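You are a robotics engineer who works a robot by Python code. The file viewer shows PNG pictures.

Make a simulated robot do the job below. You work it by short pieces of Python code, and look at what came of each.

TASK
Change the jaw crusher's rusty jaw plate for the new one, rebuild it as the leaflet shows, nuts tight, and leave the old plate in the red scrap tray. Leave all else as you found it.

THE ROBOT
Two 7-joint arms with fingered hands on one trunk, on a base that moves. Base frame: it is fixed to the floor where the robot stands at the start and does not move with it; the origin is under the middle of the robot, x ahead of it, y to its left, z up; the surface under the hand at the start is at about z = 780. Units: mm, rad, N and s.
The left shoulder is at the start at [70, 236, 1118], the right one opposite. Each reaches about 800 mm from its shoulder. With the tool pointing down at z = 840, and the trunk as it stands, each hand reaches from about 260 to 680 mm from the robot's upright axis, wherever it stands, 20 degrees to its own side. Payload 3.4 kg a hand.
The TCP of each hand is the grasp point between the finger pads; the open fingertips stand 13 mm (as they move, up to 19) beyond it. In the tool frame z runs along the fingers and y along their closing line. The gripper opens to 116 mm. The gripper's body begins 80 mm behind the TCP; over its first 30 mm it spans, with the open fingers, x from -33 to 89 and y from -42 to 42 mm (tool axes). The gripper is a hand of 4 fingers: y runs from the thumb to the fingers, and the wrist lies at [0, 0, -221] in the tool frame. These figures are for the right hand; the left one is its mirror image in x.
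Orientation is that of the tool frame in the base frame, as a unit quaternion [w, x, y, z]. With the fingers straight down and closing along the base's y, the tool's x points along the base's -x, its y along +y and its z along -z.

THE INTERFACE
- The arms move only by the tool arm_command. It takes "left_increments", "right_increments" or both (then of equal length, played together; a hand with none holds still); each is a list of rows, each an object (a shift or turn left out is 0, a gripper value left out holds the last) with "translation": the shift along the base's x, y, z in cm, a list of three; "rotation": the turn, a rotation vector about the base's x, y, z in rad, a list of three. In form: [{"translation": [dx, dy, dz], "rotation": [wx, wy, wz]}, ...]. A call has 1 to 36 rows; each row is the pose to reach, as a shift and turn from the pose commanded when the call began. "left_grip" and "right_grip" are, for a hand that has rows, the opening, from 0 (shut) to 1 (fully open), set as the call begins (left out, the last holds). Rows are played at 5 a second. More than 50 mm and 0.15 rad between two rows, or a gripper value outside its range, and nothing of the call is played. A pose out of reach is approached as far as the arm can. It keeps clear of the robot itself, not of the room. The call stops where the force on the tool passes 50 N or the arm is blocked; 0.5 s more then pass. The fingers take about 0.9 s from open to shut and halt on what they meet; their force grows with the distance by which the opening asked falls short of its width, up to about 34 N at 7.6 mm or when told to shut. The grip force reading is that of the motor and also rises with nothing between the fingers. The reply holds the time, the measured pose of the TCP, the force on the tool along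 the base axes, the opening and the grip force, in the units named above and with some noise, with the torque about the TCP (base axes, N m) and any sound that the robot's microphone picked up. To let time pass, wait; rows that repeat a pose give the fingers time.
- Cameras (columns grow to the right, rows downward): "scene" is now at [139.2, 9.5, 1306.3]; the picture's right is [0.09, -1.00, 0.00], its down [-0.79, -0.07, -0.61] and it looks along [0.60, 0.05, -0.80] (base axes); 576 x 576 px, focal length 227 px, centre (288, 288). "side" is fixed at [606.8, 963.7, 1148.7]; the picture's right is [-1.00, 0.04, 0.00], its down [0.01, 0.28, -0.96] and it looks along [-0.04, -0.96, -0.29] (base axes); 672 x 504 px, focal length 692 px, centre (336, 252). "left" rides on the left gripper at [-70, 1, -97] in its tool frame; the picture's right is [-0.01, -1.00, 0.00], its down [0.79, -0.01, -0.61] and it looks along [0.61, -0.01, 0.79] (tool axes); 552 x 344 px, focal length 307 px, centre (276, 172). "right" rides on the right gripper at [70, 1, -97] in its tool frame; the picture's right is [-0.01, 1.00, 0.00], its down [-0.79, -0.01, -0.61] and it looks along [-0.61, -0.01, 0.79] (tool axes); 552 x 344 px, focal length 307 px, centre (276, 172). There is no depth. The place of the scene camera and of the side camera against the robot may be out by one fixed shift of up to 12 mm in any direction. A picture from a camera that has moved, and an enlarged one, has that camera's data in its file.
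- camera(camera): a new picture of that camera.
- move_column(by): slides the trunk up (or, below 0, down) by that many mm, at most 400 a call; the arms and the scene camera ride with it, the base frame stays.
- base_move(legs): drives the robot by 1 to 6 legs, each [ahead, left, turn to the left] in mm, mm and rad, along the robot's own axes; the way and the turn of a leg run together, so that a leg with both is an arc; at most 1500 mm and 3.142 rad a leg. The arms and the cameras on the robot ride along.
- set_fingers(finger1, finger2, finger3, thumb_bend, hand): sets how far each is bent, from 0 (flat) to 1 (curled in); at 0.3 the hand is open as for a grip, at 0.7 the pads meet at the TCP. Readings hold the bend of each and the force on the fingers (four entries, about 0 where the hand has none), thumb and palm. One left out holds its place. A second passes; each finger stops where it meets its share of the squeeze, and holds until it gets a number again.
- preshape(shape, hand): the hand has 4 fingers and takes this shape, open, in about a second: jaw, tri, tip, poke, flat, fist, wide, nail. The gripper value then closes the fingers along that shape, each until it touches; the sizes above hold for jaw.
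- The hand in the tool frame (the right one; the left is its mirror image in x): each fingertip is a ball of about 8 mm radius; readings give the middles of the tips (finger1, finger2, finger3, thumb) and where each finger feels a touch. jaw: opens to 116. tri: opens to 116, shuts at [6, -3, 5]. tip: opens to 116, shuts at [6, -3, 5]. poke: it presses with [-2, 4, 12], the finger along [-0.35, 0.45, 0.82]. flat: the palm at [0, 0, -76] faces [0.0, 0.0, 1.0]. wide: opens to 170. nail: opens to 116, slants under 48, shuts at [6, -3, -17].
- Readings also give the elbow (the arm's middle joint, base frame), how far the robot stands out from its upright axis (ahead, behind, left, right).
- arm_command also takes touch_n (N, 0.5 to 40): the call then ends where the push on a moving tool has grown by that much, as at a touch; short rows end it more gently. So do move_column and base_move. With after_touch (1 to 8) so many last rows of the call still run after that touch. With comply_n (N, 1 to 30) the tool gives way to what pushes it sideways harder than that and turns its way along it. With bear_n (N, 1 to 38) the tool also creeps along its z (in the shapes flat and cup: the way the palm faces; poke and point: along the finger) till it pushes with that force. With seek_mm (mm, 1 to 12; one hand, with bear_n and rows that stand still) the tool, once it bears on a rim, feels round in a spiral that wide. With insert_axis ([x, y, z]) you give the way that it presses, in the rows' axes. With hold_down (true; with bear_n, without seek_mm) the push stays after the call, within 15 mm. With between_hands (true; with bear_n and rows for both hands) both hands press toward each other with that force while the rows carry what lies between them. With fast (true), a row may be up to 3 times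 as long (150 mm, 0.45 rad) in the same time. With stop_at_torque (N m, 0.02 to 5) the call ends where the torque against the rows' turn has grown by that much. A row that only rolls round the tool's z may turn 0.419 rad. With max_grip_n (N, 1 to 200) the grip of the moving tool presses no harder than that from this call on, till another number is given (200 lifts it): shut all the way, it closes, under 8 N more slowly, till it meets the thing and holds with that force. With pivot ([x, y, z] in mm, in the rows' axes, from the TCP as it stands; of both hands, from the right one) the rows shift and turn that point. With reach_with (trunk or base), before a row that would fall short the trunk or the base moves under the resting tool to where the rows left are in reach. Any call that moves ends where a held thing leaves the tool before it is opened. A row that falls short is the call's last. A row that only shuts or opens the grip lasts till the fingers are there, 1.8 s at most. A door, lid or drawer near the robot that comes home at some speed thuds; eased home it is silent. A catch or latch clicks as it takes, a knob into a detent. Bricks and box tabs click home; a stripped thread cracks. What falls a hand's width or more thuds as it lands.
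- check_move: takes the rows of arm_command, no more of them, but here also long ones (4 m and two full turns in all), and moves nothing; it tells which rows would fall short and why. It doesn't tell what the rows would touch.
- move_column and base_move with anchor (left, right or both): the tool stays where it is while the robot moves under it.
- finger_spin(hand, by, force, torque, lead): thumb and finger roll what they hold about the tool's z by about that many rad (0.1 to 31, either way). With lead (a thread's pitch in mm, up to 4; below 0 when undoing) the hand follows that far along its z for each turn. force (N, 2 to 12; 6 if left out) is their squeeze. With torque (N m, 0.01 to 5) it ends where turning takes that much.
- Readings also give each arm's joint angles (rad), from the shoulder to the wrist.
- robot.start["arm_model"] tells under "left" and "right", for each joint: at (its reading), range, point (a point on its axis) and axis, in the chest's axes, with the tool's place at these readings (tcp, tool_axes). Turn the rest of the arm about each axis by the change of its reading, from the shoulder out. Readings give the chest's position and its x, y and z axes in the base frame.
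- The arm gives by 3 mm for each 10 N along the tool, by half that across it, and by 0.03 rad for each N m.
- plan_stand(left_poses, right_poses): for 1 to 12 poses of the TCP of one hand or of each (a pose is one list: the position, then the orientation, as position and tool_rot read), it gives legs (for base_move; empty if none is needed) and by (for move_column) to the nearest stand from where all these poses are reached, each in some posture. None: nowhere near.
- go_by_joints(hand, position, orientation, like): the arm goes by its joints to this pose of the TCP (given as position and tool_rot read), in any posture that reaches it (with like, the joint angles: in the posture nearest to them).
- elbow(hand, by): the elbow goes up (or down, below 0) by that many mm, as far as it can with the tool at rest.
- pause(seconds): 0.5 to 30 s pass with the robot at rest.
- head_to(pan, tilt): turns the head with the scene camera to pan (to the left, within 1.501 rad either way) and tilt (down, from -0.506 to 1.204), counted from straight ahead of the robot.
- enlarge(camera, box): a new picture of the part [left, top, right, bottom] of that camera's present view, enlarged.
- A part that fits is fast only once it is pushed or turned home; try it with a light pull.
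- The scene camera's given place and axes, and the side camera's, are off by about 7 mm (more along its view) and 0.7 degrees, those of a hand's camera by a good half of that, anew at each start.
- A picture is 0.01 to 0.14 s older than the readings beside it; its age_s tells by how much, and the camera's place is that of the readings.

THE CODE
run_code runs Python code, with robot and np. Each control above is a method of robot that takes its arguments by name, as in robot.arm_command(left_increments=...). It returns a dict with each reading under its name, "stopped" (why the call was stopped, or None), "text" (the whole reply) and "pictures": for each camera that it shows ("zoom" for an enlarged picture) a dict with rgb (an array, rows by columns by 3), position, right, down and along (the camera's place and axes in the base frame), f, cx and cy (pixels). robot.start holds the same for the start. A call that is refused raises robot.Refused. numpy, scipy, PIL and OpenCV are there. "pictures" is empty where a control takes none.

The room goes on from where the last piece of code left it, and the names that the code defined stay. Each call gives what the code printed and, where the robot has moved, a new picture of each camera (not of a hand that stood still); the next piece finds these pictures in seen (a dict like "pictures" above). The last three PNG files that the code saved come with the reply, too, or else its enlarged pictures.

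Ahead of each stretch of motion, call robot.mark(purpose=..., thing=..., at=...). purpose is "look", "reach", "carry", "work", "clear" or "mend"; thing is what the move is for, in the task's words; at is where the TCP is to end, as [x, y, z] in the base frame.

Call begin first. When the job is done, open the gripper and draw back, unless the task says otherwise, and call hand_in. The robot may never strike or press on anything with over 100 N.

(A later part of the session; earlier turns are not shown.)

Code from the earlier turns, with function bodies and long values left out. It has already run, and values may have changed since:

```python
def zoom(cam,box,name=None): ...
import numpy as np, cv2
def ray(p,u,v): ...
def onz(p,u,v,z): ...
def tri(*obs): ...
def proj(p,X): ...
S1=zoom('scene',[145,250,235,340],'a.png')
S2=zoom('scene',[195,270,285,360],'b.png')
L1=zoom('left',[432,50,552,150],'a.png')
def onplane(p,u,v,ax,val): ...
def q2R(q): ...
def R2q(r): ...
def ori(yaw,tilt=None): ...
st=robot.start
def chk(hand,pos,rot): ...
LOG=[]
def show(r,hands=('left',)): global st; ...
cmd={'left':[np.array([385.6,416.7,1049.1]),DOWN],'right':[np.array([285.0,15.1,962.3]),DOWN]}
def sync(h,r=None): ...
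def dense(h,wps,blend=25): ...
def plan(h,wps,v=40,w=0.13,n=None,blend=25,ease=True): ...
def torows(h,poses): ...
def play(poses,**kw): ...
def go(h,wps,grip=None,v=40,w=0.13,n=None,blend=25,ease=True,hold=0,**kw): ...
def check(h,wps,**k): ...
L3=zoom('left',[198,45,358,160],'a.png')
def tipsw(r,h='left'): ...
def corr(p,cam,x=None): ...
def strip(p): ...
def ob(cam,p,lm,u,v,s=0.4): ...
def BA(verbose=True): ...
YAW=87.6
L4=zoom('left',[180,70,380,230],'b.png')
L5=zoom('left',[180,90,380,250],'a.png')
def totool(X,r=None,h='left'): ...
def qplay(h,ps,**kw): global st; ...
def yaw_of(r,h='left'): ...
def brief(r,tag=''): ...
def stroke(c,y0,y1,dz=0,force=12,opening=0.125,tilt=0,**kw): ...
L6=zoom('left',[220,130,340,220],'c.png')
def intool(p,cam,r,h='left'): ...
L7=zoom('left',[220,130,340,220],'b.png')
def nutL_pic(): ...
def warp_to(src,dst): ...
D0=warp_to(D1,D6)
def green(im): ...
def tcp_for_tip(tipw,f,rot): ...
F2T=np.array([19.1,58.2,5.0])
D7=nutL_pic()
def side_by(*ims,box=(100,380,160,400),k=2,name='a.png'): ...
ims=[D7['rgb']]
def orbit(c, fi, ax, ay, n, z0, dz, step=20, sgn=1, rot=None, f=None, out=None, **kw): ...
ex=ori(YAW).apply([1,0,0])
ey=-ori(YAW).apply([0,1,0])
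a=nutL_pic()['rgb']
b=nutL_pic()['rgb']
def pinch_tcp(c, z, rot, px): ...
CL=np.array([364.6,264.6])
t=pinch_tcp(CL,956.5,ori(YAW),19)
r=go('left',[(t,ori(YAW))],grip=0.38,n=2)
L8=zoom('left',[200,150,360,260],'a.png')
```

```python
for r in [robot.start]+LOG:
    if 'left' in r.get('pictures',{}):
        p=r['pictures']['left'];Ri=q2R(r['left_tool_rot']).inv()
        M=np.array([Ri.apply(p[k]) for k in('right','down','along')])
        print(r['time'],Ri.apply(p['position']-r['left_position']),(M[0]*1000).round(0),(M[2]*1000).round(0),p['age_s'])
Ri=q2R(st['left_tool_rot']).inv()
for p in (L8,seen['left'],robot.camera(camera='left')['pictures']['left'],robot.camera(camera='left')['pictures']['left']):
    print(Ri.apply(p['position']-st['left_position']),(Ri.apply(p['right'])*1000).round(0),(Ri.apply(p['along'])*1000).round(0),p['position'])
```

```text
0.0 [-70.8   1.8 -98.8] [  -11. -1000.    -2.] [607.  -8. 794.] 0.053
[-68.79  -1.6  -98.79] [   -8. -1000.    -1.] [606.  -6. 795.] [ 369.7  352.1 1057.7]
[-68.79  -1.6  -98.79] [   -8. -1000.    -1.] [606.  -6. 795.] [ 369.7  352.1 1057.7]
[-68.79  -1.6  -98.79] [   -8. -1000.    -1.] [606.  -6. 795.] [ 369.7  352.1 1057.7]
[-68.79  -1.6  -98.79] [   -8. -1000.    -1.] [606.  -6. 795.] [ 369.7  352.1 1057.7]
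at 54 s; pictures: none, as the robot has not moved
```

```python
def at(t): return [r for r in LOG if abs(r['time']-t)<0.06][0]
for n,p,r in [('L1',L1,robot.start),('L3',L3,at(4.9)),('L4',L4,at(6.3)),('L5',L5,at(14.8)),('L6',L6,at(31.6)),('L7',L7,at(34.8)),('L8',L8,st)]:
    Rt=q2R(r['left_tool_rot']);Ri=Rt.inv()
    d=p['position']-r['left_position']
    print(n,Ri.apply(d),'base resid',d-Rt.apply([-70,1,-97]),(Ri.apply(p['right'])*1000).round(0),(Ri.apply(p['along'])*1000).round(0),r['chest position'])
for n,p,u,v in [('L1',L1,404,231),('L3',L3,279,187),('L4',L4,268,166),('L5',L5,266,190),('L6',L6,261,190),('L7',L7,259,182),('L8',L8,257,199)]:
    print(n,onz(p,u,v,961.5),onz(corr(p,'left'),u,v,962))
```

```text
L1 [-70.8   1.8 -98.8] base resid [0.8  0.79 1.8 ] [  -11. -1000.    -2.] [607.  -8. 794.] [1.2, 1.3, 1119.0]
L3 [-70.34   0.37 -98.9 ] base resid [0.65 0.32 1.9 ] [  -11. -1000.     0.] [609.  -6. 793.] [1.7, 0.1, 1117.2]
L4 [-70.83   0.43 -98.8 ] base resid [0.6  0.81 1.8 ] [  -12. -1000.     0.] [605.  -7. 796.] [1.8, 0.0, 1117.2]
L5 [-70.    -1.28 -97.5 ] base resid [2.14 0.81 0.51] [  -10. -1000.    -0.] [607.  -6. 795.] [0.6, -0.8, 1118.9]
L6 [-69.49   1.   -97.69] base resid [ 0.18 -0.48  0.69] [   -9. -1000.     1.] [607.  -5. 795.] [2.0, 0.3, 1117.1]
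L7 [-70.24   1.67 -98.3 ] base resid [-0.66  0.27  1.3 ] [   -8. -1000.    -2.] [605.  -6. 796.] [2.5, 0.2, 1117.2]
L8 [-68.79  -1.6  -98.79] base resid [ 2.54 -1.32  1.8 ] [   -8. -1000.    -1.] [606.  -6. 795.] [1.8, -1.0, 1118.2]
L1 [362.08 260.57 961.5 ] [364.56 264.32 962.  ]
L3 [364.67 262.74 961.5 ] [364.28 265.17 962.  ]
L4 [365.07 261.15 961.5 ] [364.54 264.79 962.  ]
L5 [367.97 260.33 961.5 ] [365.58 264.38 962.  ]
L6 [367.09 259.76 961.5 ] [364.59 263.85 962.  ]
L7 [364.23 259.66 961.5 ] [363.61 264.32 962.  ]
L8 [365.9  255.63 961.5 ] [365.49 261.31 962.  ]
at 54 s; pictures: none, as the robot has not moved
```

```python
def arc(c,y0,y1,z0,z1,px,n):
    out=[]
    for i in range(1,n+1):
        s=i/n;y=y0+(y1-y0)*s
        out.append((pinch_tcp(c,z0+(z1-z0)*s,ori(y),px),ori(y)))
    return out
def cyaw():
    x=cmd['left'][1].apply([0,1,0]);return np.degrees(np.arctan2(-x[0],x[1]))
def stroke2(c,z,y0,y1,px,force=12,op=0.345,cl=0.19,verbose=True,**kw):
    n=int(np.ceil(abs(np.radians(y0-cyaw()))/0.40))
    if n:
        zc=(cmd['left'][0]+cmd['left'][1].apply([px,0,4.3]))[2]
        r=qplay('left',arc(c,cyaw(),y0,zc,z,px,n),left_grip=op)
        if r['stopped']: brief(r,'back');return r
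    n=int(np.ceil(abs(np.radians(y1-y0))/0.40))
    r=qplay('left',[tuple(cmd['left'])]+arc(c,y0,y1,z,z+1.25*(y1-y0)/360,px,n),left_grip=cl,max_grip_n=force,**kw)
    if verbose: brief(r)
    return r
CL=np.array([364.6,263.6])
robot.mark(purpose='work',thing='left nut',at=[365.4,282.6,961])
a=nutL_pic()['rgb']
z=957.0
for i in range(4):
    r=stroke2(CL,z,YAW-40,YAW+40,19);z+=1.25*80/360
    print('    pinch pt',tipsw(r)[1:3].mean(0),r.get('left_touch'))
    if r['stopped']: break
b=nutL_pic()['rgb'];side_by(D0,a,b)
```

```text
Traceback (most recent call last):
  File "code36", line 25, in <module>
    r=stroke2(CL,z,YAW-40,YAW+40,19);z+=1.25*80/360
  File "code36", line 14, in stroke2
    r=qplay('left',arc(c,cyaw(),y0,zc,z,px,n),left_grip=op)
  File "code23", line 4, in qplay
    r=robot.arm_command(**{h+'_increments':torows(h,ps)},**kw)
Refused: row 1 steps farther than a row can; nothing moved
at 54 s; pictures: scene, side, 111_zoom.png
```

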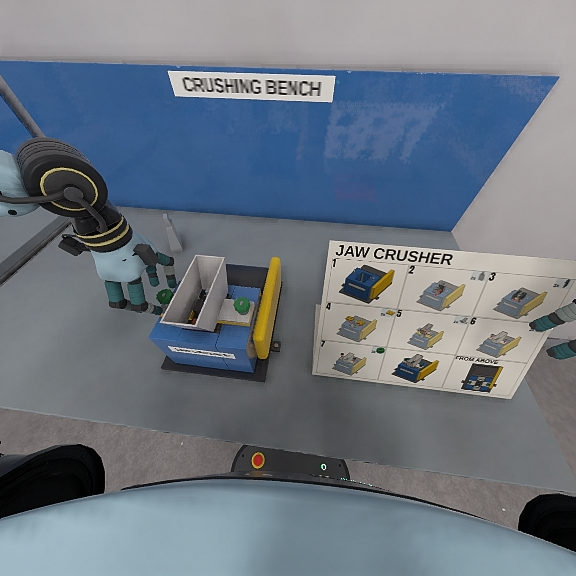

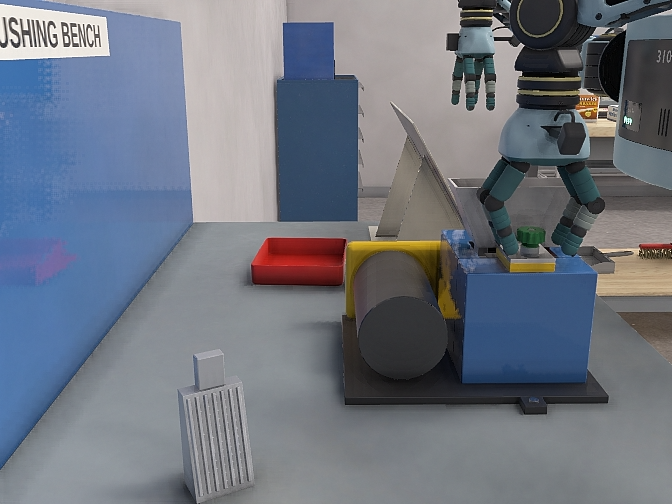

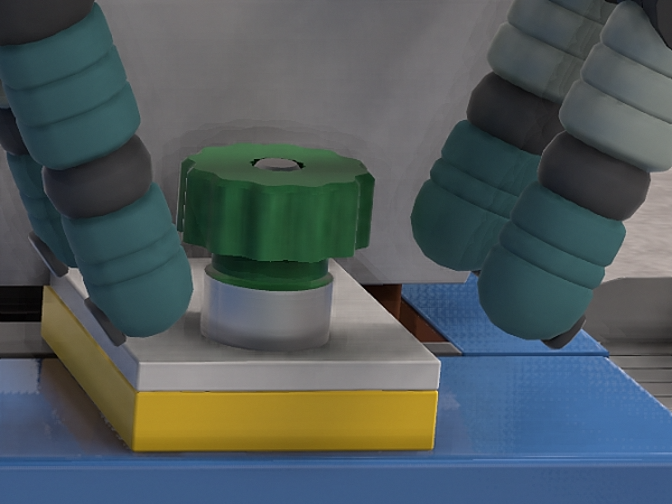

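```python
def stroke2(c,z,y0,y1,px,force=12,op=0.345,cl=0.19,verbose=True,w=0.30,**kw):
    n=int(np.ceil(abs(np.radians(y0-cyaw()))/w-1e-3))
    if n:
        zc=(cmd['left'][0]+cmd['left'][1].apply([px,0,4.3]))[2]
        r=qplay('left',arc(c,cyaw(),y0,zc,z,px,n),left_grip=op,fast=True)
        if r['stopped']: brief(r,'back');return r
    n=int(np.ceil(abs(np.radians(y1-y0))/w))
    r=qplay('left',[tuple(cmd['left'])]+arc(c,y0,y1,z,z+1.25*(y1-y0)/360,px,n),left_grip=cl,max_grip_n=force,fast=True,**kw)
    if verbose: brief(r)
    return r
z=957.0
for i in range(4):
    r=stroke2(CL,z,YAW-40,YAW+40,19);z+=1.25*80/360
    print('    pinch pt',tipsw(r)[1:3].mean(0),r.get('left_touch'))
    if r['stopped']: break
b=nutL_pic()['rgb'];side_by(D0,a,b)
```

```text
t 57.0 [353.9 278.1 960.9] yaw 127.6 F [-2.6, -0.6, 0.5] T [0.0, 0.01, -0.05] gap 22.5 [0.0, 4.1, 2.3, 0.0, 0.0, 0.0]   
    pinch pt [365.45 262.76 955.75] [None, [19.0, 13.5, 5.0], [18.1, -13.8, 4.4], None]
 t 61.1 [354.2 279.5 961.2] yaw 127.6 F [-1.1, 0.8, 0.5] T [0.02, -0.02, -0.07] gap 22.2 [0.0, 3.2, 1.9, 0.1, 0.0, 0.2]   
    pinch pt [365.43 263.62 956.03] [None, [18.4, 13.6, 4.4], [18.2, -13.5, 4.7], None]
 t 65.2 [353.5 278.8 961.8] yaw 127.6 F [-2.4, 0.2, 0.4] T [-0.05, 0.0, -0.06] gap 21.9 [0.0, 4.2, 2.0, 0.1, 0.1, 0.0]   
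    pinch pt [364.73 263.27 956.87] [None, [19.6, 15.2, 5.4], [17.5, -13.7, 5.1], None]
 t 69.4 [354.3 279.9 961.6] yaw 127.4 F [-3.6, -0.4, 0.7] T [0.0, -0.02, -0.09] gap 21.7 [0.0, 4.2, 1.4, 0.0, 0.1, 0.0]   
    pinch pt [365.33 264.97 956.13] [None, [19.8, 14.8, 5.0], [17.8, -13.0, 5.1], None]
at 69 s; pictures: scene, left, side, a.png
```

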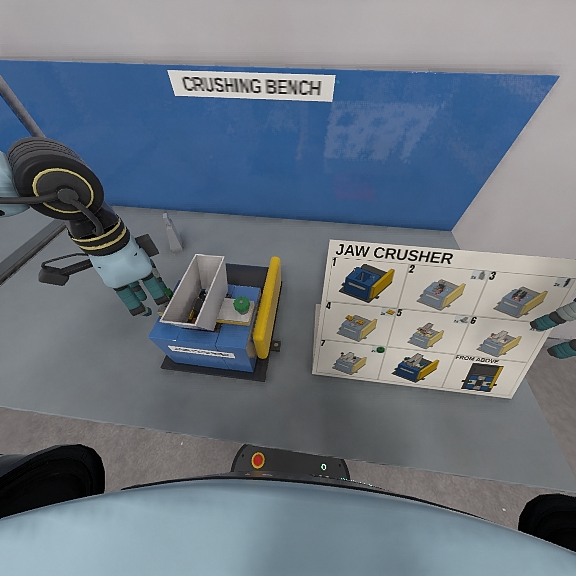

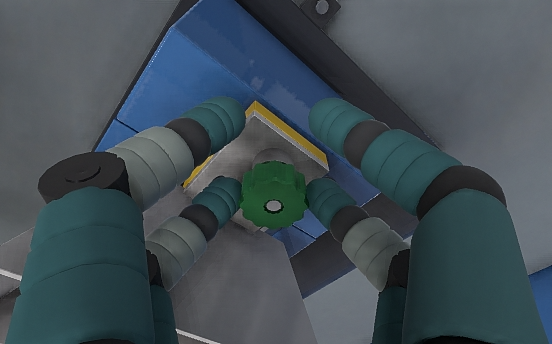

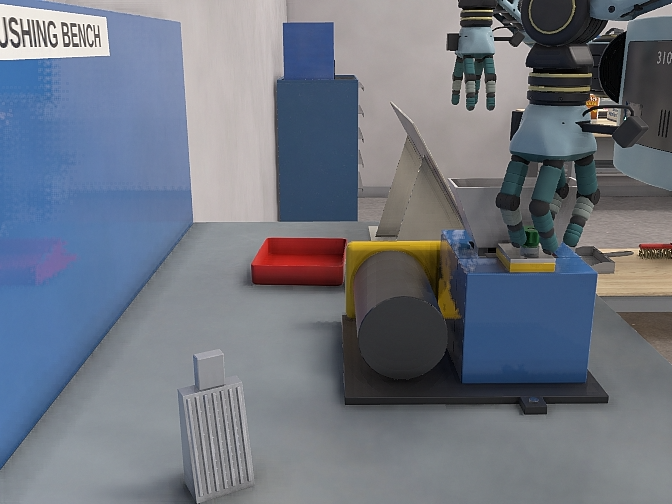

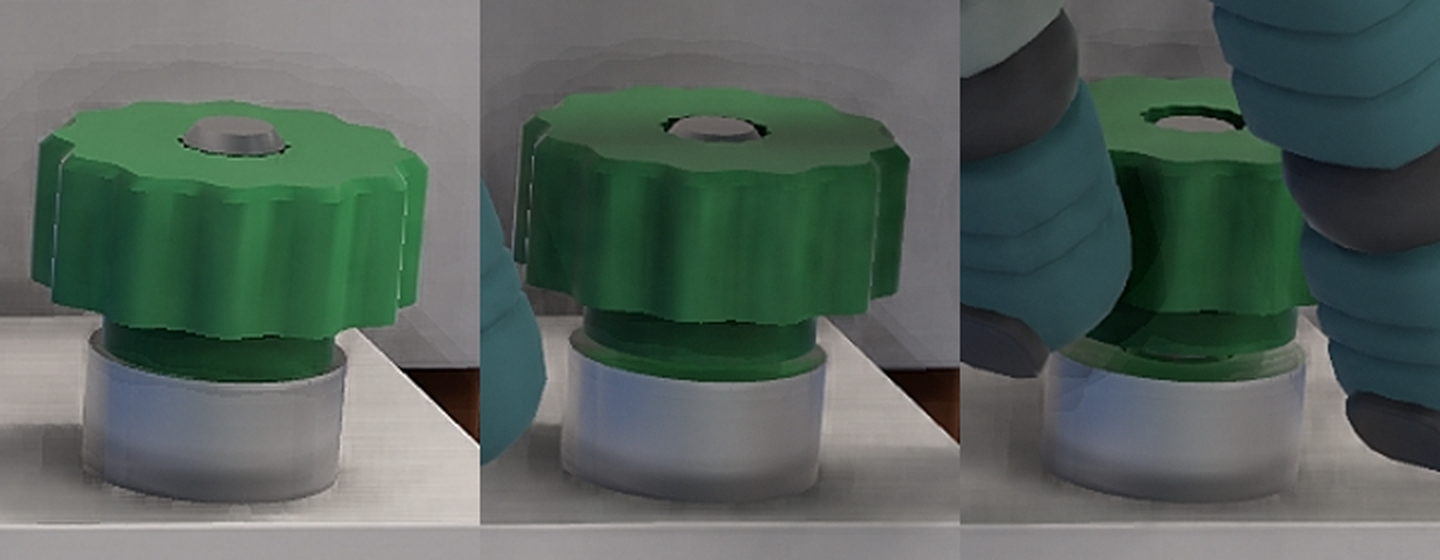

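```python
def stroke2(c,z,y0,y1,px,force=12,op=0.345,cl=0.12,verbose=True,w=0.30,pull=0,**kw):
    n=int(np.ceil(abs(np.radians(y0-cyaw()))/w-1e-3))
    if n:
        zc=(cmd['left'][0]+cmd['left'][1].apply([px,0,4.3]))[2]
        r=qplay('left',arc(c,cyaw(),y0,zc,z,px,n),left_grip=op,fast=True)
        if r['stopped']: brief(r,'back');return r
    n=int(np.ceil(abs(np.radians(y1-y0))/w))
    ps=[tuple(cmd['left'])]+arc(c,y0,y1,z,z+1.25*(y1-y0)/360,px,n)
    if pull: ps[-1]=(ps[-1][0]+[0,0,pull],ps[-1][1])
    r=qplay('left',ps,left_grip=cl,max_grip_n=force,fast=True,**kw)
    if verbose: brief(r,'pull' if pull else '    ')
    return r
CL=np.array([365.0,263.6])
a=b;z=958.3
for i in range(12):
    pull=1.5 if i%4==3 else 0
    r=stroke2(CL,z,YAW-41,YAW+41,19,pull=pull);z+=1.25*82/360
    if r['stopped']: break
    if pull and r['left_contact_force'][2]>-1.0: print('light');break
b=nutL_pic()['rgb'];side_by(D0,a,b,box=(40,380,160,400))
```

```text
t 77.7 [352.9 280.7 961. ] yaw 128.5 F [-4.7, 5.7, -0.8] T [0.02, 0.02, -0.05] gap 21.9 [0.0, 11.0, 10.4, 0.0, 0.0, 0.0]   
     t 86.0 [354.3 278.8 960.7] yaw 128.6 F [-1.1, 2.7, -0.9] T [0.02, -0.01, -0.03] gap 22.6 [0.1, 8.3, 9.3, 0.0, 0.0, 0.0]   
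     t 94.3 [353.7 279.6 962. ] yaw 128.5 F [-4.2, 5.5, -1.0] T [-0.01, 0.05, -0.04] gap 21.2 [0.0, 10.6, 8.7, 0.0, 0.0, 0.1]   
pull t 102.6 [354.7 279.6 962.8] yaw 128.7 F [-1.9, 0.7, -7.6] T [0.08, 0.05, -0.02] gap 21.8 [0.0, 8.3, 7.3, 0.0, 0.0, 0.1]   
     t 111.1 [354.4 279.2 963.6] yaw 128.6 F [-2.7, 1.4, -1.6] T [0.02, -0.01, -0.02] gap 22.6 [0.0, 9.8, 8.7, 0.0, 0.1, 0.1]   
     t 119.4 [353.2 279.1 963.7] yaw 128.3 F [-1.1, 1.1, 1.0] T [0.01, -0.01, -0.03] gap 23.4 [0.0, 8.6, 8.8, 0.1, 0.0, 0.0]   
     t 127.7 [353.  280.  964.7] yaw 128.7 F [-0.7, 2.5, -1.6] T [0.03, 0.02, -0.04] gap 21.7 [0.0, 8.7, 9.5, 0.0, 0.0, 0.0]   
pull t 131.6 [353.4 278.3 965.5] yaw 128.7 F [-2.6, 1.4, -3.2] T [0.03, 0.08, -0.07] gap 17.4 [0.0, 10.8, 9.7, 0.0, 0.0, 0.1]   
     t 139.8 [353.1 280.  965. ] yaw 128.4 F [-3.3, 0.1, -1.3] T [0.0, 0.02, -0.11] gap 21.7 [0.0, 10.5, 7.8, 0.0, 0.0, 0.1]   
     t 148.1 [352.2 278.9 964.2] yaw 128.9 F [-1.6, 2.9, -3.2] T [0.03, 0.02, -0.04] gap 21.3 [0.1, 9.0, 9.5, 0.0, 0.1, 0.0]   
     t 156.4 [353.3 279.1 964.5] yaw 128.5 F [-3.1, 4.0, -1.1] T [0.02, 0.03, -0.01] gap 20.6 [0.1, 10.7, 10.2, 0.0, 0.0, 0.1]   
pull t 164.7 [354.2 279.1 964.2] yaw 128.3 F [-2.2, -1.1, -5.6] T [0.09, 0.09, -0.1] gap 21.7 [0.0, 9.6, 6.9, 0.0, 0.0, 0.0]
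at 165 s; pictures: scene, left, side, a.png
```

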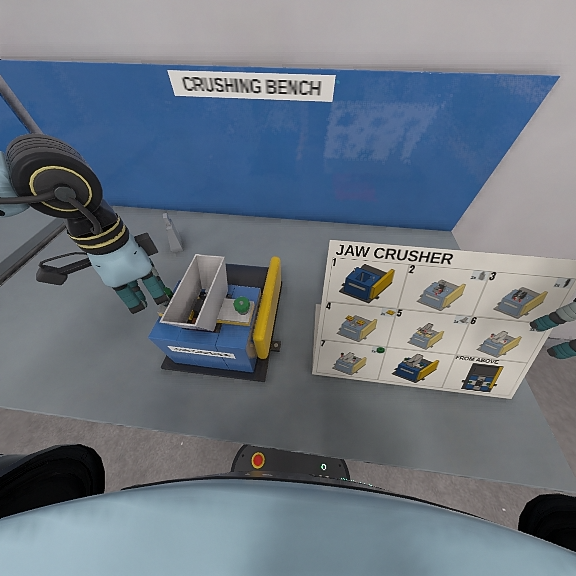

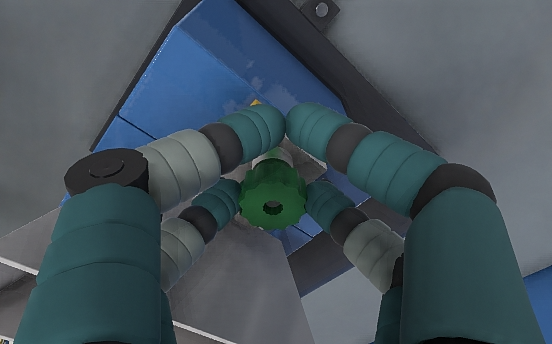

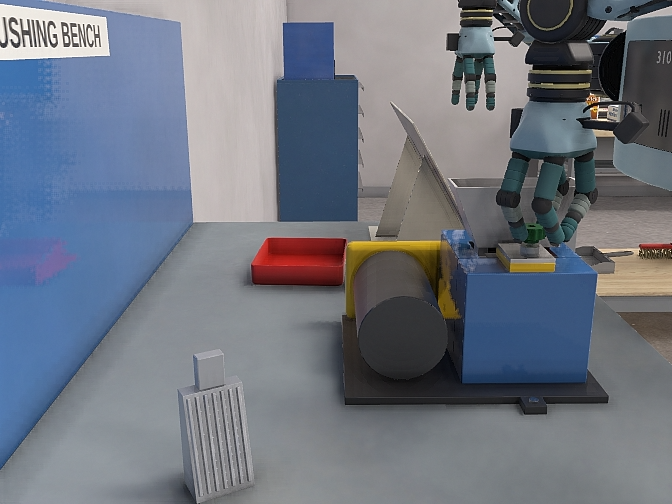

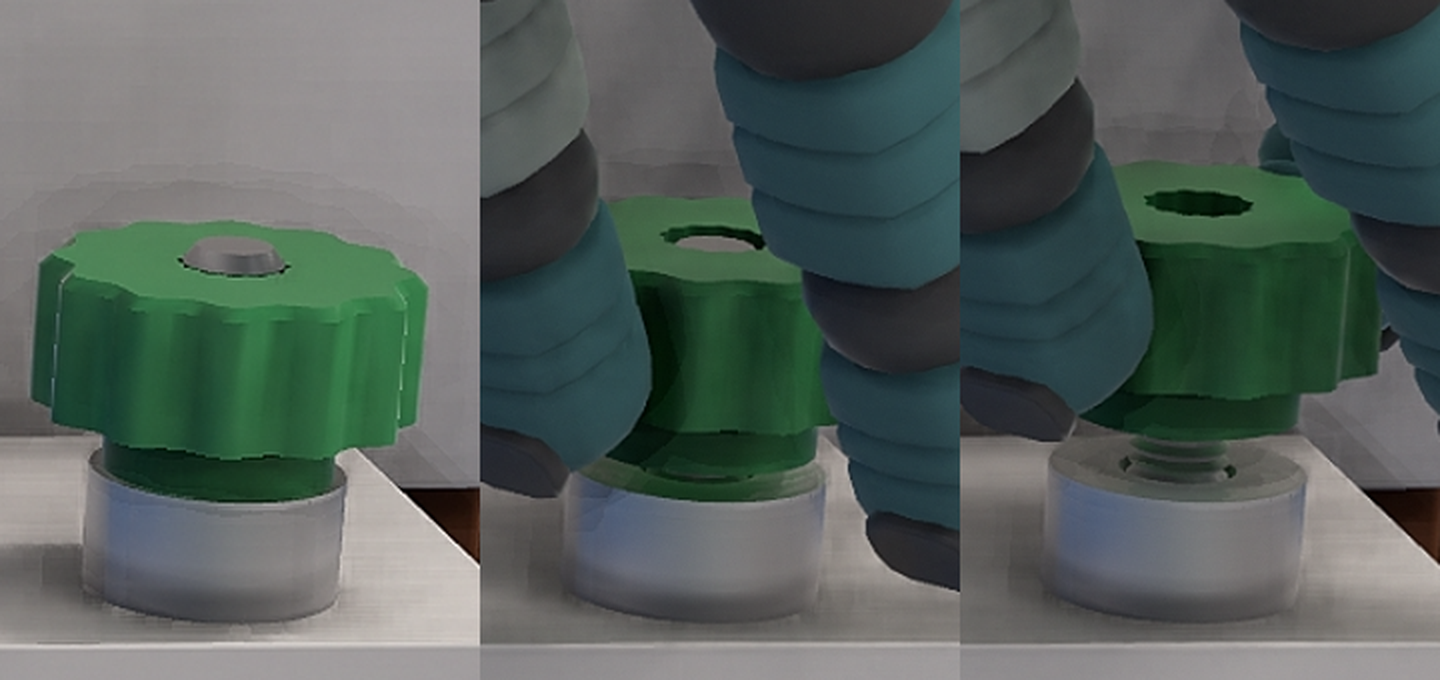

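```python
print([r['time'] for r in LOG[-8:]]);print(st['left_fingertips'],st['left_finger_force'])
a=b;z=961.3
for i in range(8):
    pull=1.5 if i%4==3 else 0
    r=stroke2(CL,z,YAW-41,YAW+41,19,pull=pull,force=200,cl=0.165);z+=1.25*82/360
    print('      ',LOG[-2]['time'],r['left_finger_force'],[t[1] for t in r['left_fingertips']])
    if r['stopped']: break
    if pull and r['left_contact_force'][2]>-1.0: print('light');break
b=nutL_pic()['rgb'];side_by(D0,a,b,box=(40,380,160,400))
```

```text
[133.1, 139.8, 141.4, 148.1, 149.7, 156.4, 158.0, 164.7]
[[-19.0, 5.6, -0.9], [18.6, 21.5, 4.3], [18.9, -19.1, 3.9], [-19.1, -9.7, 1.0]] 12.3
     t 171.1 [354.  277.2 964.7] yaw 128.8 F [-0.4, 0.1, 0.0] T [-0.04, -0.02, -0.02] gap 19.9 [0.0, 5.0, 4.7, 0.1, 0.1, 0.0]   
       168.4 0.0 [17.4, 19.3, -19.8, -17.3]
     t 175.2 [351.8 280.1 966.3] yaw 128.3 F [-6.5, 3.8, 2.1] T [0.01, 0.03, -0.02] gap 19.2 [0.0, 7.3, 5.4, 0.1, 0.0, 0.1]   
       172.7 0.1 [17.7, 19.7, -21.1, -16.9]
     t 179.3 [352.6 278.3 966.9] yaw 128.7 F [-1.5, -0.3, -0.4] T [0.01, 0.0, -0.01] gap 19.2 [0.0, 5.0, 3.6, 0.0, 0.0, 0.0]   
       176.8 0.0 [17.9, 20.3, -20.8, -16.8]
pull t 183.4 [353.5 278.2 966.3] yaw 128.6 F [-1.5, -0.8, -0.9] T [-0.01, 0.01, -0.05] gap 19.0 [0.0, 5.5, 3.8, 0.1, 0.1, 0.0]   
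       180.9 0.0 [16.6, 20.0, -20.4, -18.0]
light
at 183 s; pictures: scene, side, a.png
```

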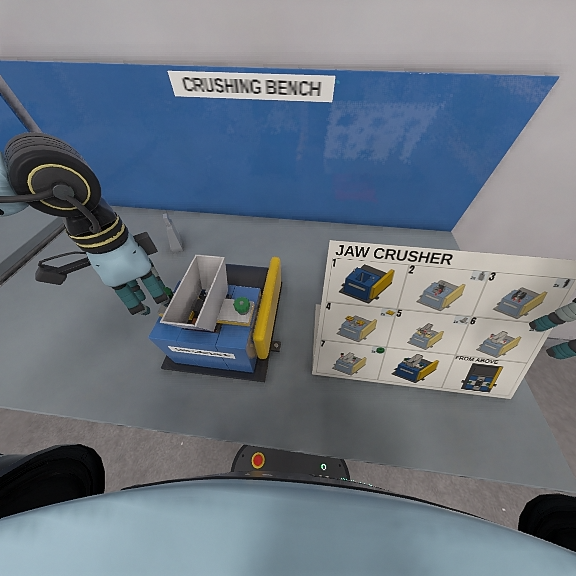

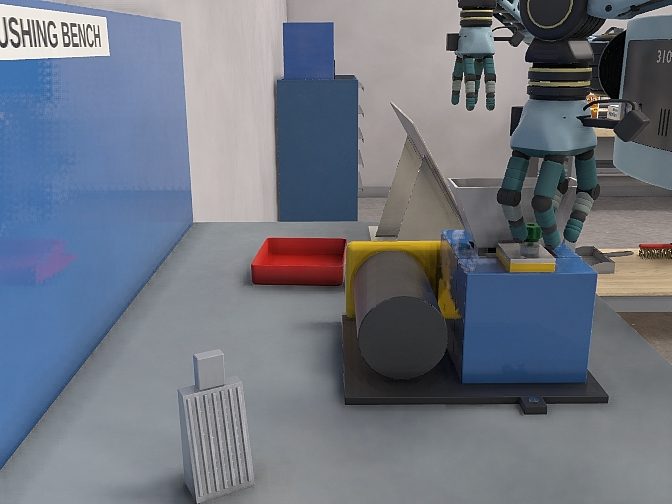

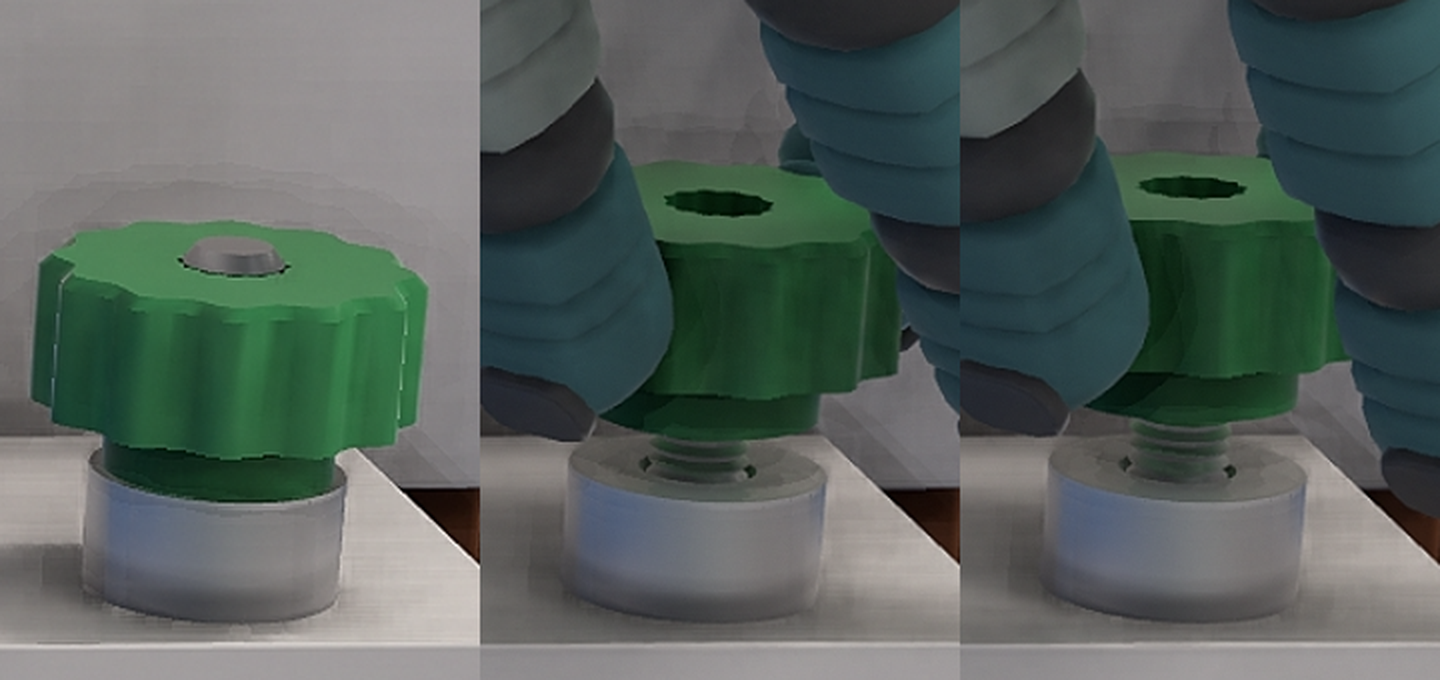

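```python
PARK={}
robot.mark(purpose='carry',thing='left nut',at=[281,414,796])
p0,r0=cmd['left']
r=go('left',[(p0+[0,0,20],r0)],v=6,ease=False,touch_n=6)
zoom('side',[480,190,600,280],'a.png')
```

```text
t 184.9 stopped: None
left pos [354.5, 278.1, 986.6] rot(deg) [  0.14   0.29 128.56] F [0.9, 0.2, -0.9] T [0.0, 0.0, -0.01] gap 19.4 ff 0.0 [0.0, 7.6, 7.7, 0.0, 0.0, 0.1]
   tips [[-18.4, 16.6, 4.5], [18.9, 19.1, 5.2], [19.3, -20.4, 5.3], [-19.7, -18.0, 4.9]]
   > left_touch: [-, [19.8, 13.1, 4.9], [17.6, -14.6, 5.2], -]
   > left joints allow a turn about the tool's z of: [4.538, -1.745]
at 185 s; pictures: scene, left, side, a.png
```

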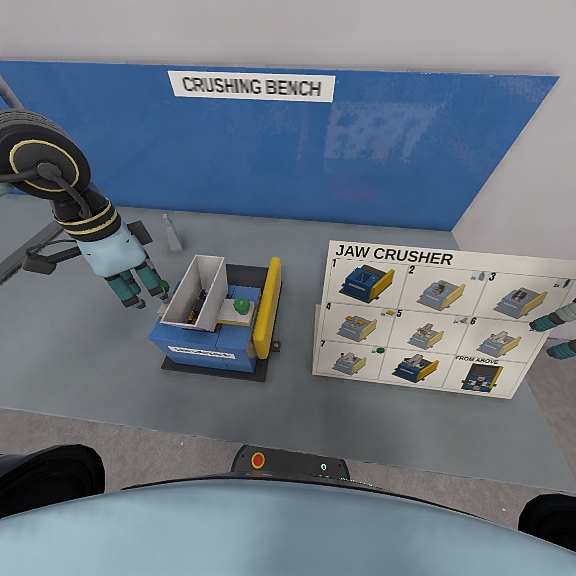

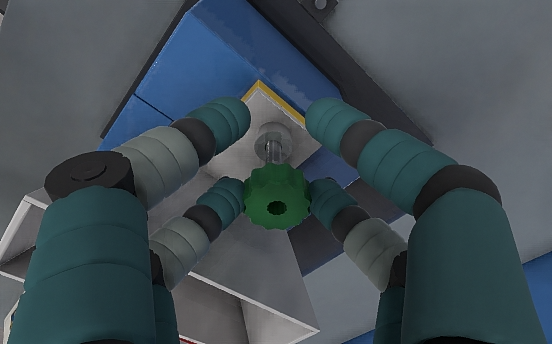

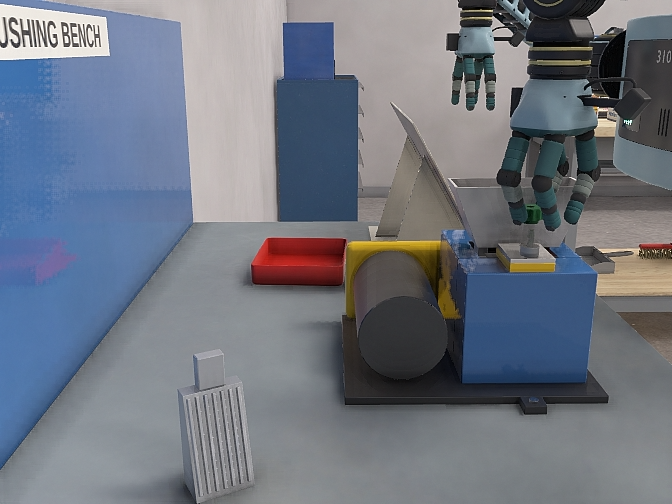

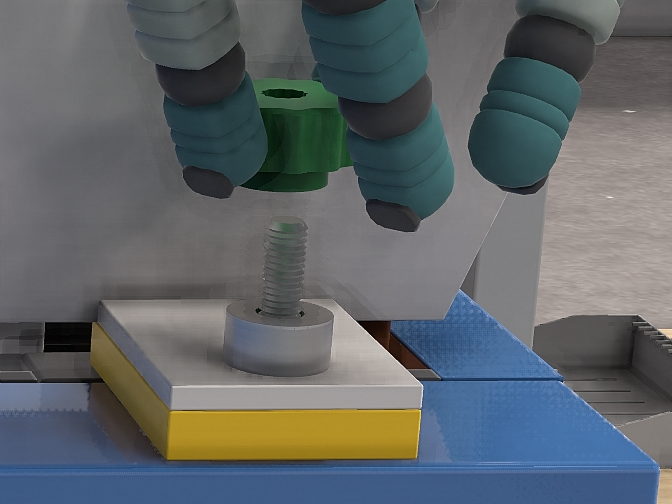

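```python
t=pinch_tcp([300,395],803,ori(YAW),19);print(t)
wps=[([335,385,985],ori(112),50),([t[0],t[1],870],ori(YAW),30),(t,ori(YAW))]
c=check('left',wps);print(c)
if 'every row' in c:
    r=go('left',wps)
    r=go('left',[(t-[0,0,18],ori(YAW))],v=2.5,ease=False,touch_n=2.5)
    print(r['left_joint angles'],r['chest position'])
```

```text
[300.8  413.98 807.3 ]
every row is in reach
left fingertips at the last pose, as now bent (base frame): [[286.0, 433.0, 802.0], [282.0, 396.0, 802.0], [321.0, 394.0, 802.0], [321.0, 432.0, 802.0]]
t 187.5 stopped: None
left pos [301.6, 415.7, 805.6] rot(deg) [ 0.13  0.   87.73] F [-0.5, -0.3, -0.1] T [0.05, 0.01, -0.02] gap 19.1 ff 0.0 [0.0, 12.6, 12.6, 0.0, 0.0, 0.0]
   tips [[-18.4, 16.6, 4.5], [18.9, 19.1, 5.2], [19.3, -18.5, 4.6], [-19.7, -18.0, 4.9]]
   > left_touch: [-, [18.9, 14.0, 4.9], [17.8, -13.5, 5.5], -]
   > left joints allow a turn about the tool's z of: [3.316, -2.443]
t 189.6 stopped: stopped in row 8 (left hand): the force on the tool changed by as much as was asked; the commanded pose now lies on the row's line, as far along as the tool got
left pos [300.9, 413.7, 795.9] rot(deg) [ 0.13  0.   87.73] F [0.4, 0.9, 2.3] T [0.01, -0.01, 0.03] gap 19.1 ff 0.0 [0.1, 15.4, 15.9, 0.0, 0.0, 0.0]
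   tips [[-18.4, 16.6, 4.5], [18.9, 19.1, 5.2], [19.3, -18.5, 4.6], [-19.7, -18.0, 4.9]]
   > left_touch: [-, [18.7, 14.0, 4.7], [18.3, -13.8, 4.9], -]
   > left joints allow a turn about the tool's z of: [3.316, -2.443]
   > stopped in row 8 (left hand): the force on the tool changed by as much as was asked; the commanded pose now lies on the row's line, as far along as the tool got
[0.44, 1.876, -0.955, 2.222, -1.644, 1.012, 0.428] [-0.3, -0.8, 1117.4]
at 190 s; pictures: scene, left, side
```

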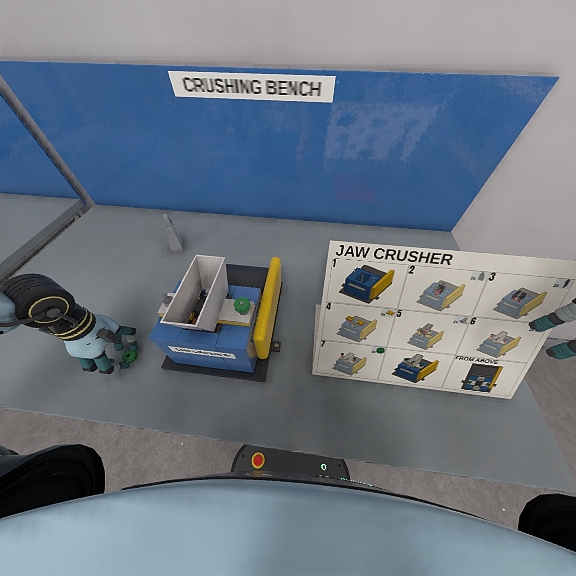

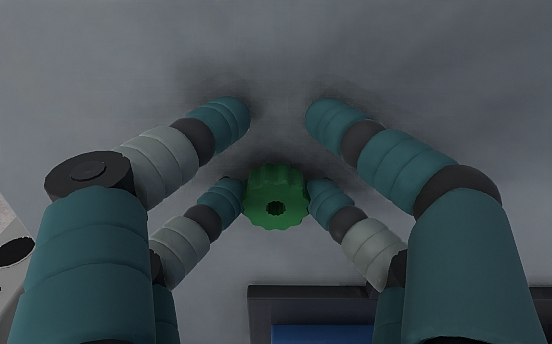

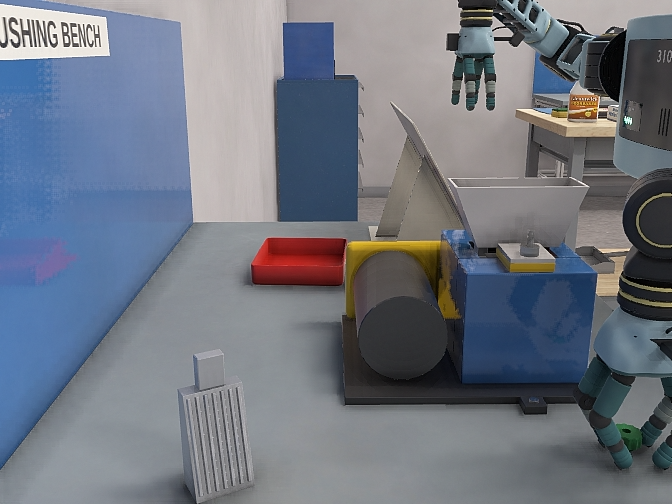

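```python
Lp=zoom('left',[200,150,360,260],'a.png');zoom('side',[580,400,672,480],'b.png');zoom('scene',[100,325,160,385],'c.png')
```

```text
at 190 s; pictures: a.png, b.png, c.png
```

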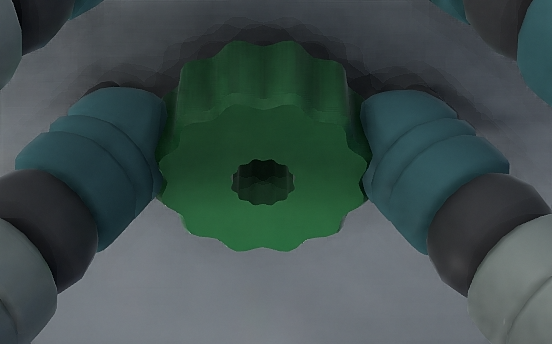

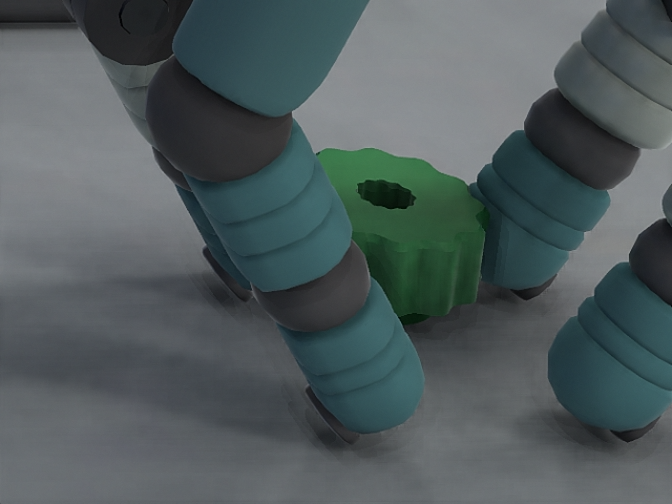

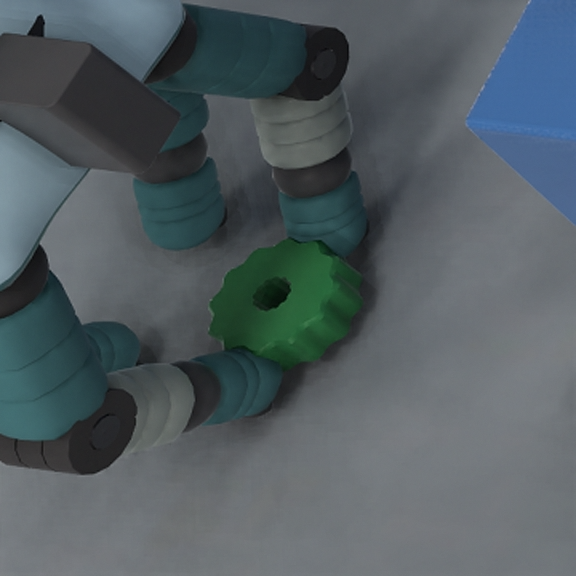

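```python
PARK['nutL']=np.array([300.1,394.7])
q=corr(S1,'scene');print(onz(q,515,47,1000.3),onz(q,333,493,999.5),onz(corr(S2,'scene'),301,211,962))
CR=onz(corr(S2,'scene'),301,211,962)[:2]
robot.mark(purpose='clear',thing='left nut',at=[301,414,840])
p0=cmd['left'][0].copy()
r=go('left',[(p0+[0,0,0.5],ori(YAW))],grip=0.38,n=2)
t=pinch_tcp(CR,978,ori(YAW),-19);print(t)
wps=[(p0+[0,0,130],ori(YAW),40),([335,330,1035],ori(YAW),60),([t[0],t[1],1035],ori(YAW),25),(t,ori(YAW))]
c=check('left',wps);print(c)
if 'every row' in c:
    robot.mark(purpose='reach',thing='right nut',at=[float(t[0]),float(t[1]),960])
    r=go('left',wps)
    L9=zoom('left',[196,40,356,160],'a.png')
    S6=zoom('scene',[195,255,285,345],'b.png')
```

```text
[ 432.81  157.93 1000.3 ] [285.62 164.41 999.5 ] [358.03 117.11 962.  ]
t 190.6 stopped: None
left pos [302.2, 415.2, 798.1] rot(deg) [ 0.13  0.   87.73] F [0.2, -0.6, 0.7] T [0.03, 0.02, 0.02] gap 41.0 ff 0.0 [0.1, 1.6, 1.6, 0.0, 0.0, 0.1]
   tips [[-19.0, 29.9, 4.5], [18.8, 20.8, 1.6], [19.0, -19.8, 2.5], [-19.0, -29.8, 5.4]]
   > left_touch: [-, [18.8, 14.6, 2.5], [17.6, -13.4, 2.6], -]
   > left joints allow a turn about the tool's z of: [3.316, -2.443]
[357.23  98.13 982.3 ]
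every row is in reach
left fingertips at the last pose, as now bent (base frame): [[329.0, 118.0, 976.0], [336.0, 80.0, 979.0], [378.0, 78.0, 980.0], [389.0, 116.0, 976.0]]
t 194.8 stopped: None
left pos [358.8, 97.4, 981.5] rot(deg) [-0.13 -0.25 87.73] F [-0.2, 0.6, -0.2] T [-0.01, 0.02, -0.02] gap 43.2 ff 0.0 [0.0, 0.1, 0.0, 0.1, 0.0, 0.0]
   tips [[-19.0, 29.9, 4.5], [19.2, 29.8, 5.5], [19.1, -30.1, 4.5], [-19.0, -29.8, 5.4]]
   > left joints allow a turn about the tool's z of: [4.363, -1.745]
at 195 s; pictures: scene, left, side, a.png, b.png
```

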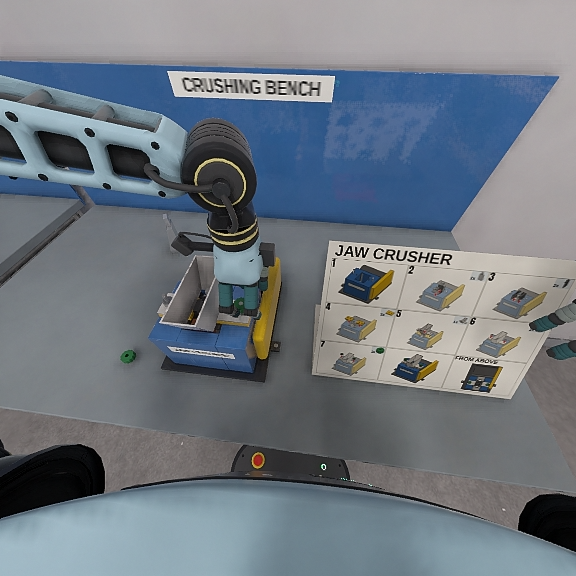

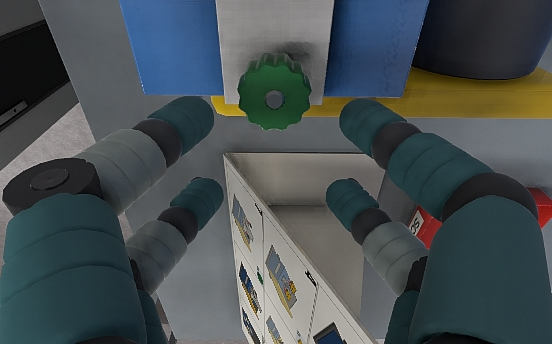

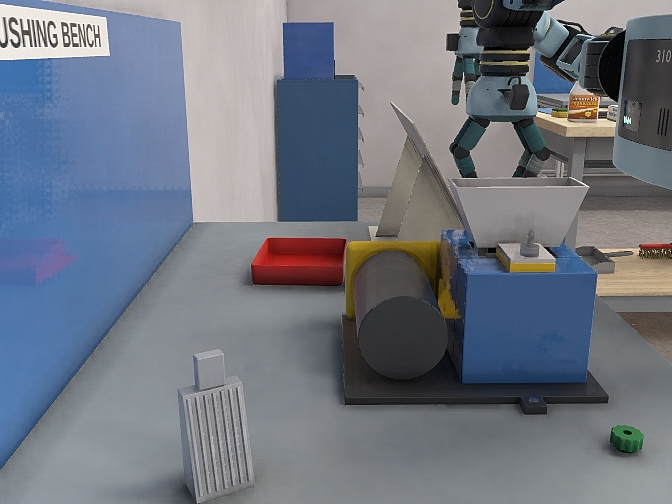

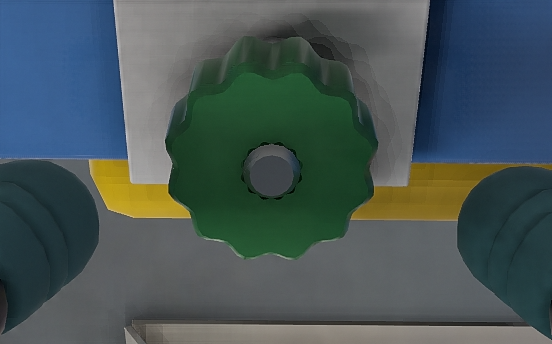

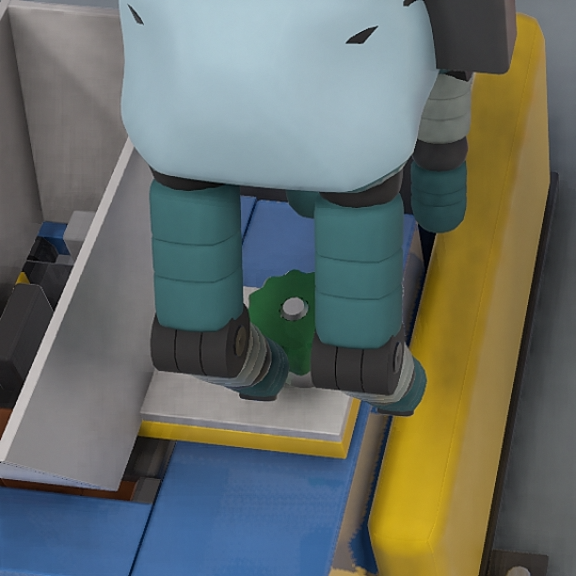

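```python
print(onz(corr(L9,'left'),272,170,962),onz(corr(S6,'scene'),294,306,962),tri((corr(L9,'left'),272,170),(corr(S6,'scene'),294,306)))
print([proj(corr(L9,'left'),x) for x in tipsw(st)])
print(st['left_joint angles'],st['left_elbow'],L9['position']-q2R(st['left_tool_rot']).apply([-70,1,-97])-[.6,.3,1.3],cmd['left'][0])
```

```text
[357.83 117.74 962.  ] [358.09 117.   962.  ] (array([358.06, 117.3 , 961.59]), [0.3, 0.3])
[array([ 42.73, 230.52]), array([ 83.18, 454.83]), array([483.41, 460.35]), array([528.12, 230.5 ])]
[-0.806, 2.515, 1.1, 2.14, -1.04, 1.29, 1.248] [249.4, 377.6, 1274.5] [358.14  97.54 980.4 ] [357.23  98.13 982.3 ]
at 195 s; pictures: none, as the robot has not moved
```

```python
CR=np.array([358.0,117.2])
y0=YAW-38
t=pinch_tcp(CR,956.0,ori(y0),-19)
ps=[]
for s,zz in zip([.15,.35,.55,.75,.9,1,1],[976,972,967,962,958.5,956.5,956]):
    y=YAW+(y0-YAW)*s;ps.append((pinch_tcp(CR,zz,ori(y),-19),ori(y)))
c=robot.check_move(left_increments=torows('left',ps+arc(CR,y0,YAW+39,956,956,-19,5)))['text'];print(c)
if 'every row' in c:
    r=play({'left':ps},left_grip=0.345)
    robot.mark(purpose='work',thing='right nut',at=[float(x) for x in t])
    r=qplay('left',[tuple(cmd['left'])]*3+arc(CR,y0,y0+6,956,956,-19,2),left_grip=0.13,max_grip_n=20);brief(r);print(r.get('left_touch'),tipsw(r)[[0,3]].mean(0))
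    r=qplay('left',arc(CR,y0+6,y0+14,956,956,-19,2));brief(r)
    r=qplay('left',arc(CR,y0+14,YAW+38,956,956.2,-19,8));brief(r);print(r.get('left_touch'),tipsw(r)[[0,3]].mean(0))
    zoom('left',[196,70,356,190],'a.png')
```

```text
every row is in reach
left fingertips at the last pose, as now bent (base frame): [[335.0, 99.0, 954.0], [358.0, 69.0, 954.0], [406.0, 105.0, 955.0], [383.0, 135.0, 954.0]]
t 196.5 stopped: None
left pos [346.6, 101.3, 959.6] rot(deg) [ 0.24  0.12 49.39] F [0.2, 0.4, 1.0] T [0.01, 0.02, 0.01] gap 40.8 ff 0.0 [0.0, 0.0, 0.0, 0.1, 0.0, 0.1]
   tips [[-18.7, 28.4, 4.7], [18.4, 28.2, 4.3], [19.4, -27.7, 4.9], [-19.0, -28.2, 3.7]]
   > left joints allow a turn about the tool's z of: [3.665, -2.443]
 t 198.5 [348.6 101.2 959. ] yaw 55.4 F [1.3, -1.9, 0.2] T [-0.01, 0.05, -0.04] gap 22.0 [18.0, 0.0, 0.0, 0.0, 19.6, 0.0]   
[[-20.5, 15.3, 4.2], None, None, [-17.2, -14.4, 4.1]] [359.25 116.58 955.02]
 t 199.3 [350.2  99.9 960.3] yaw 63.2 F [-0.9, -1.7, -0.1] T [0.01, 0.06, 0.0] gap 22.0 [19.3, 0.1, 0.0, 0.0, 18.9, 0.0]   
 t 201.6 [369.2 101.  959.7] yaw 125.5 F [-0.5, 0.7, -0.7] T [-0.03, 0.03, -0.01] gap 22.0 [20.5, 0.0, 0.0, 0.1, 19.8, 0.0]   
[[-19.4, 15.3, 3.9], None, None, [-17.9, -14.8, 4.2]] [357.71 116.02 955.68]
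at 202 s; pictures: scene, left, side, a.png
```

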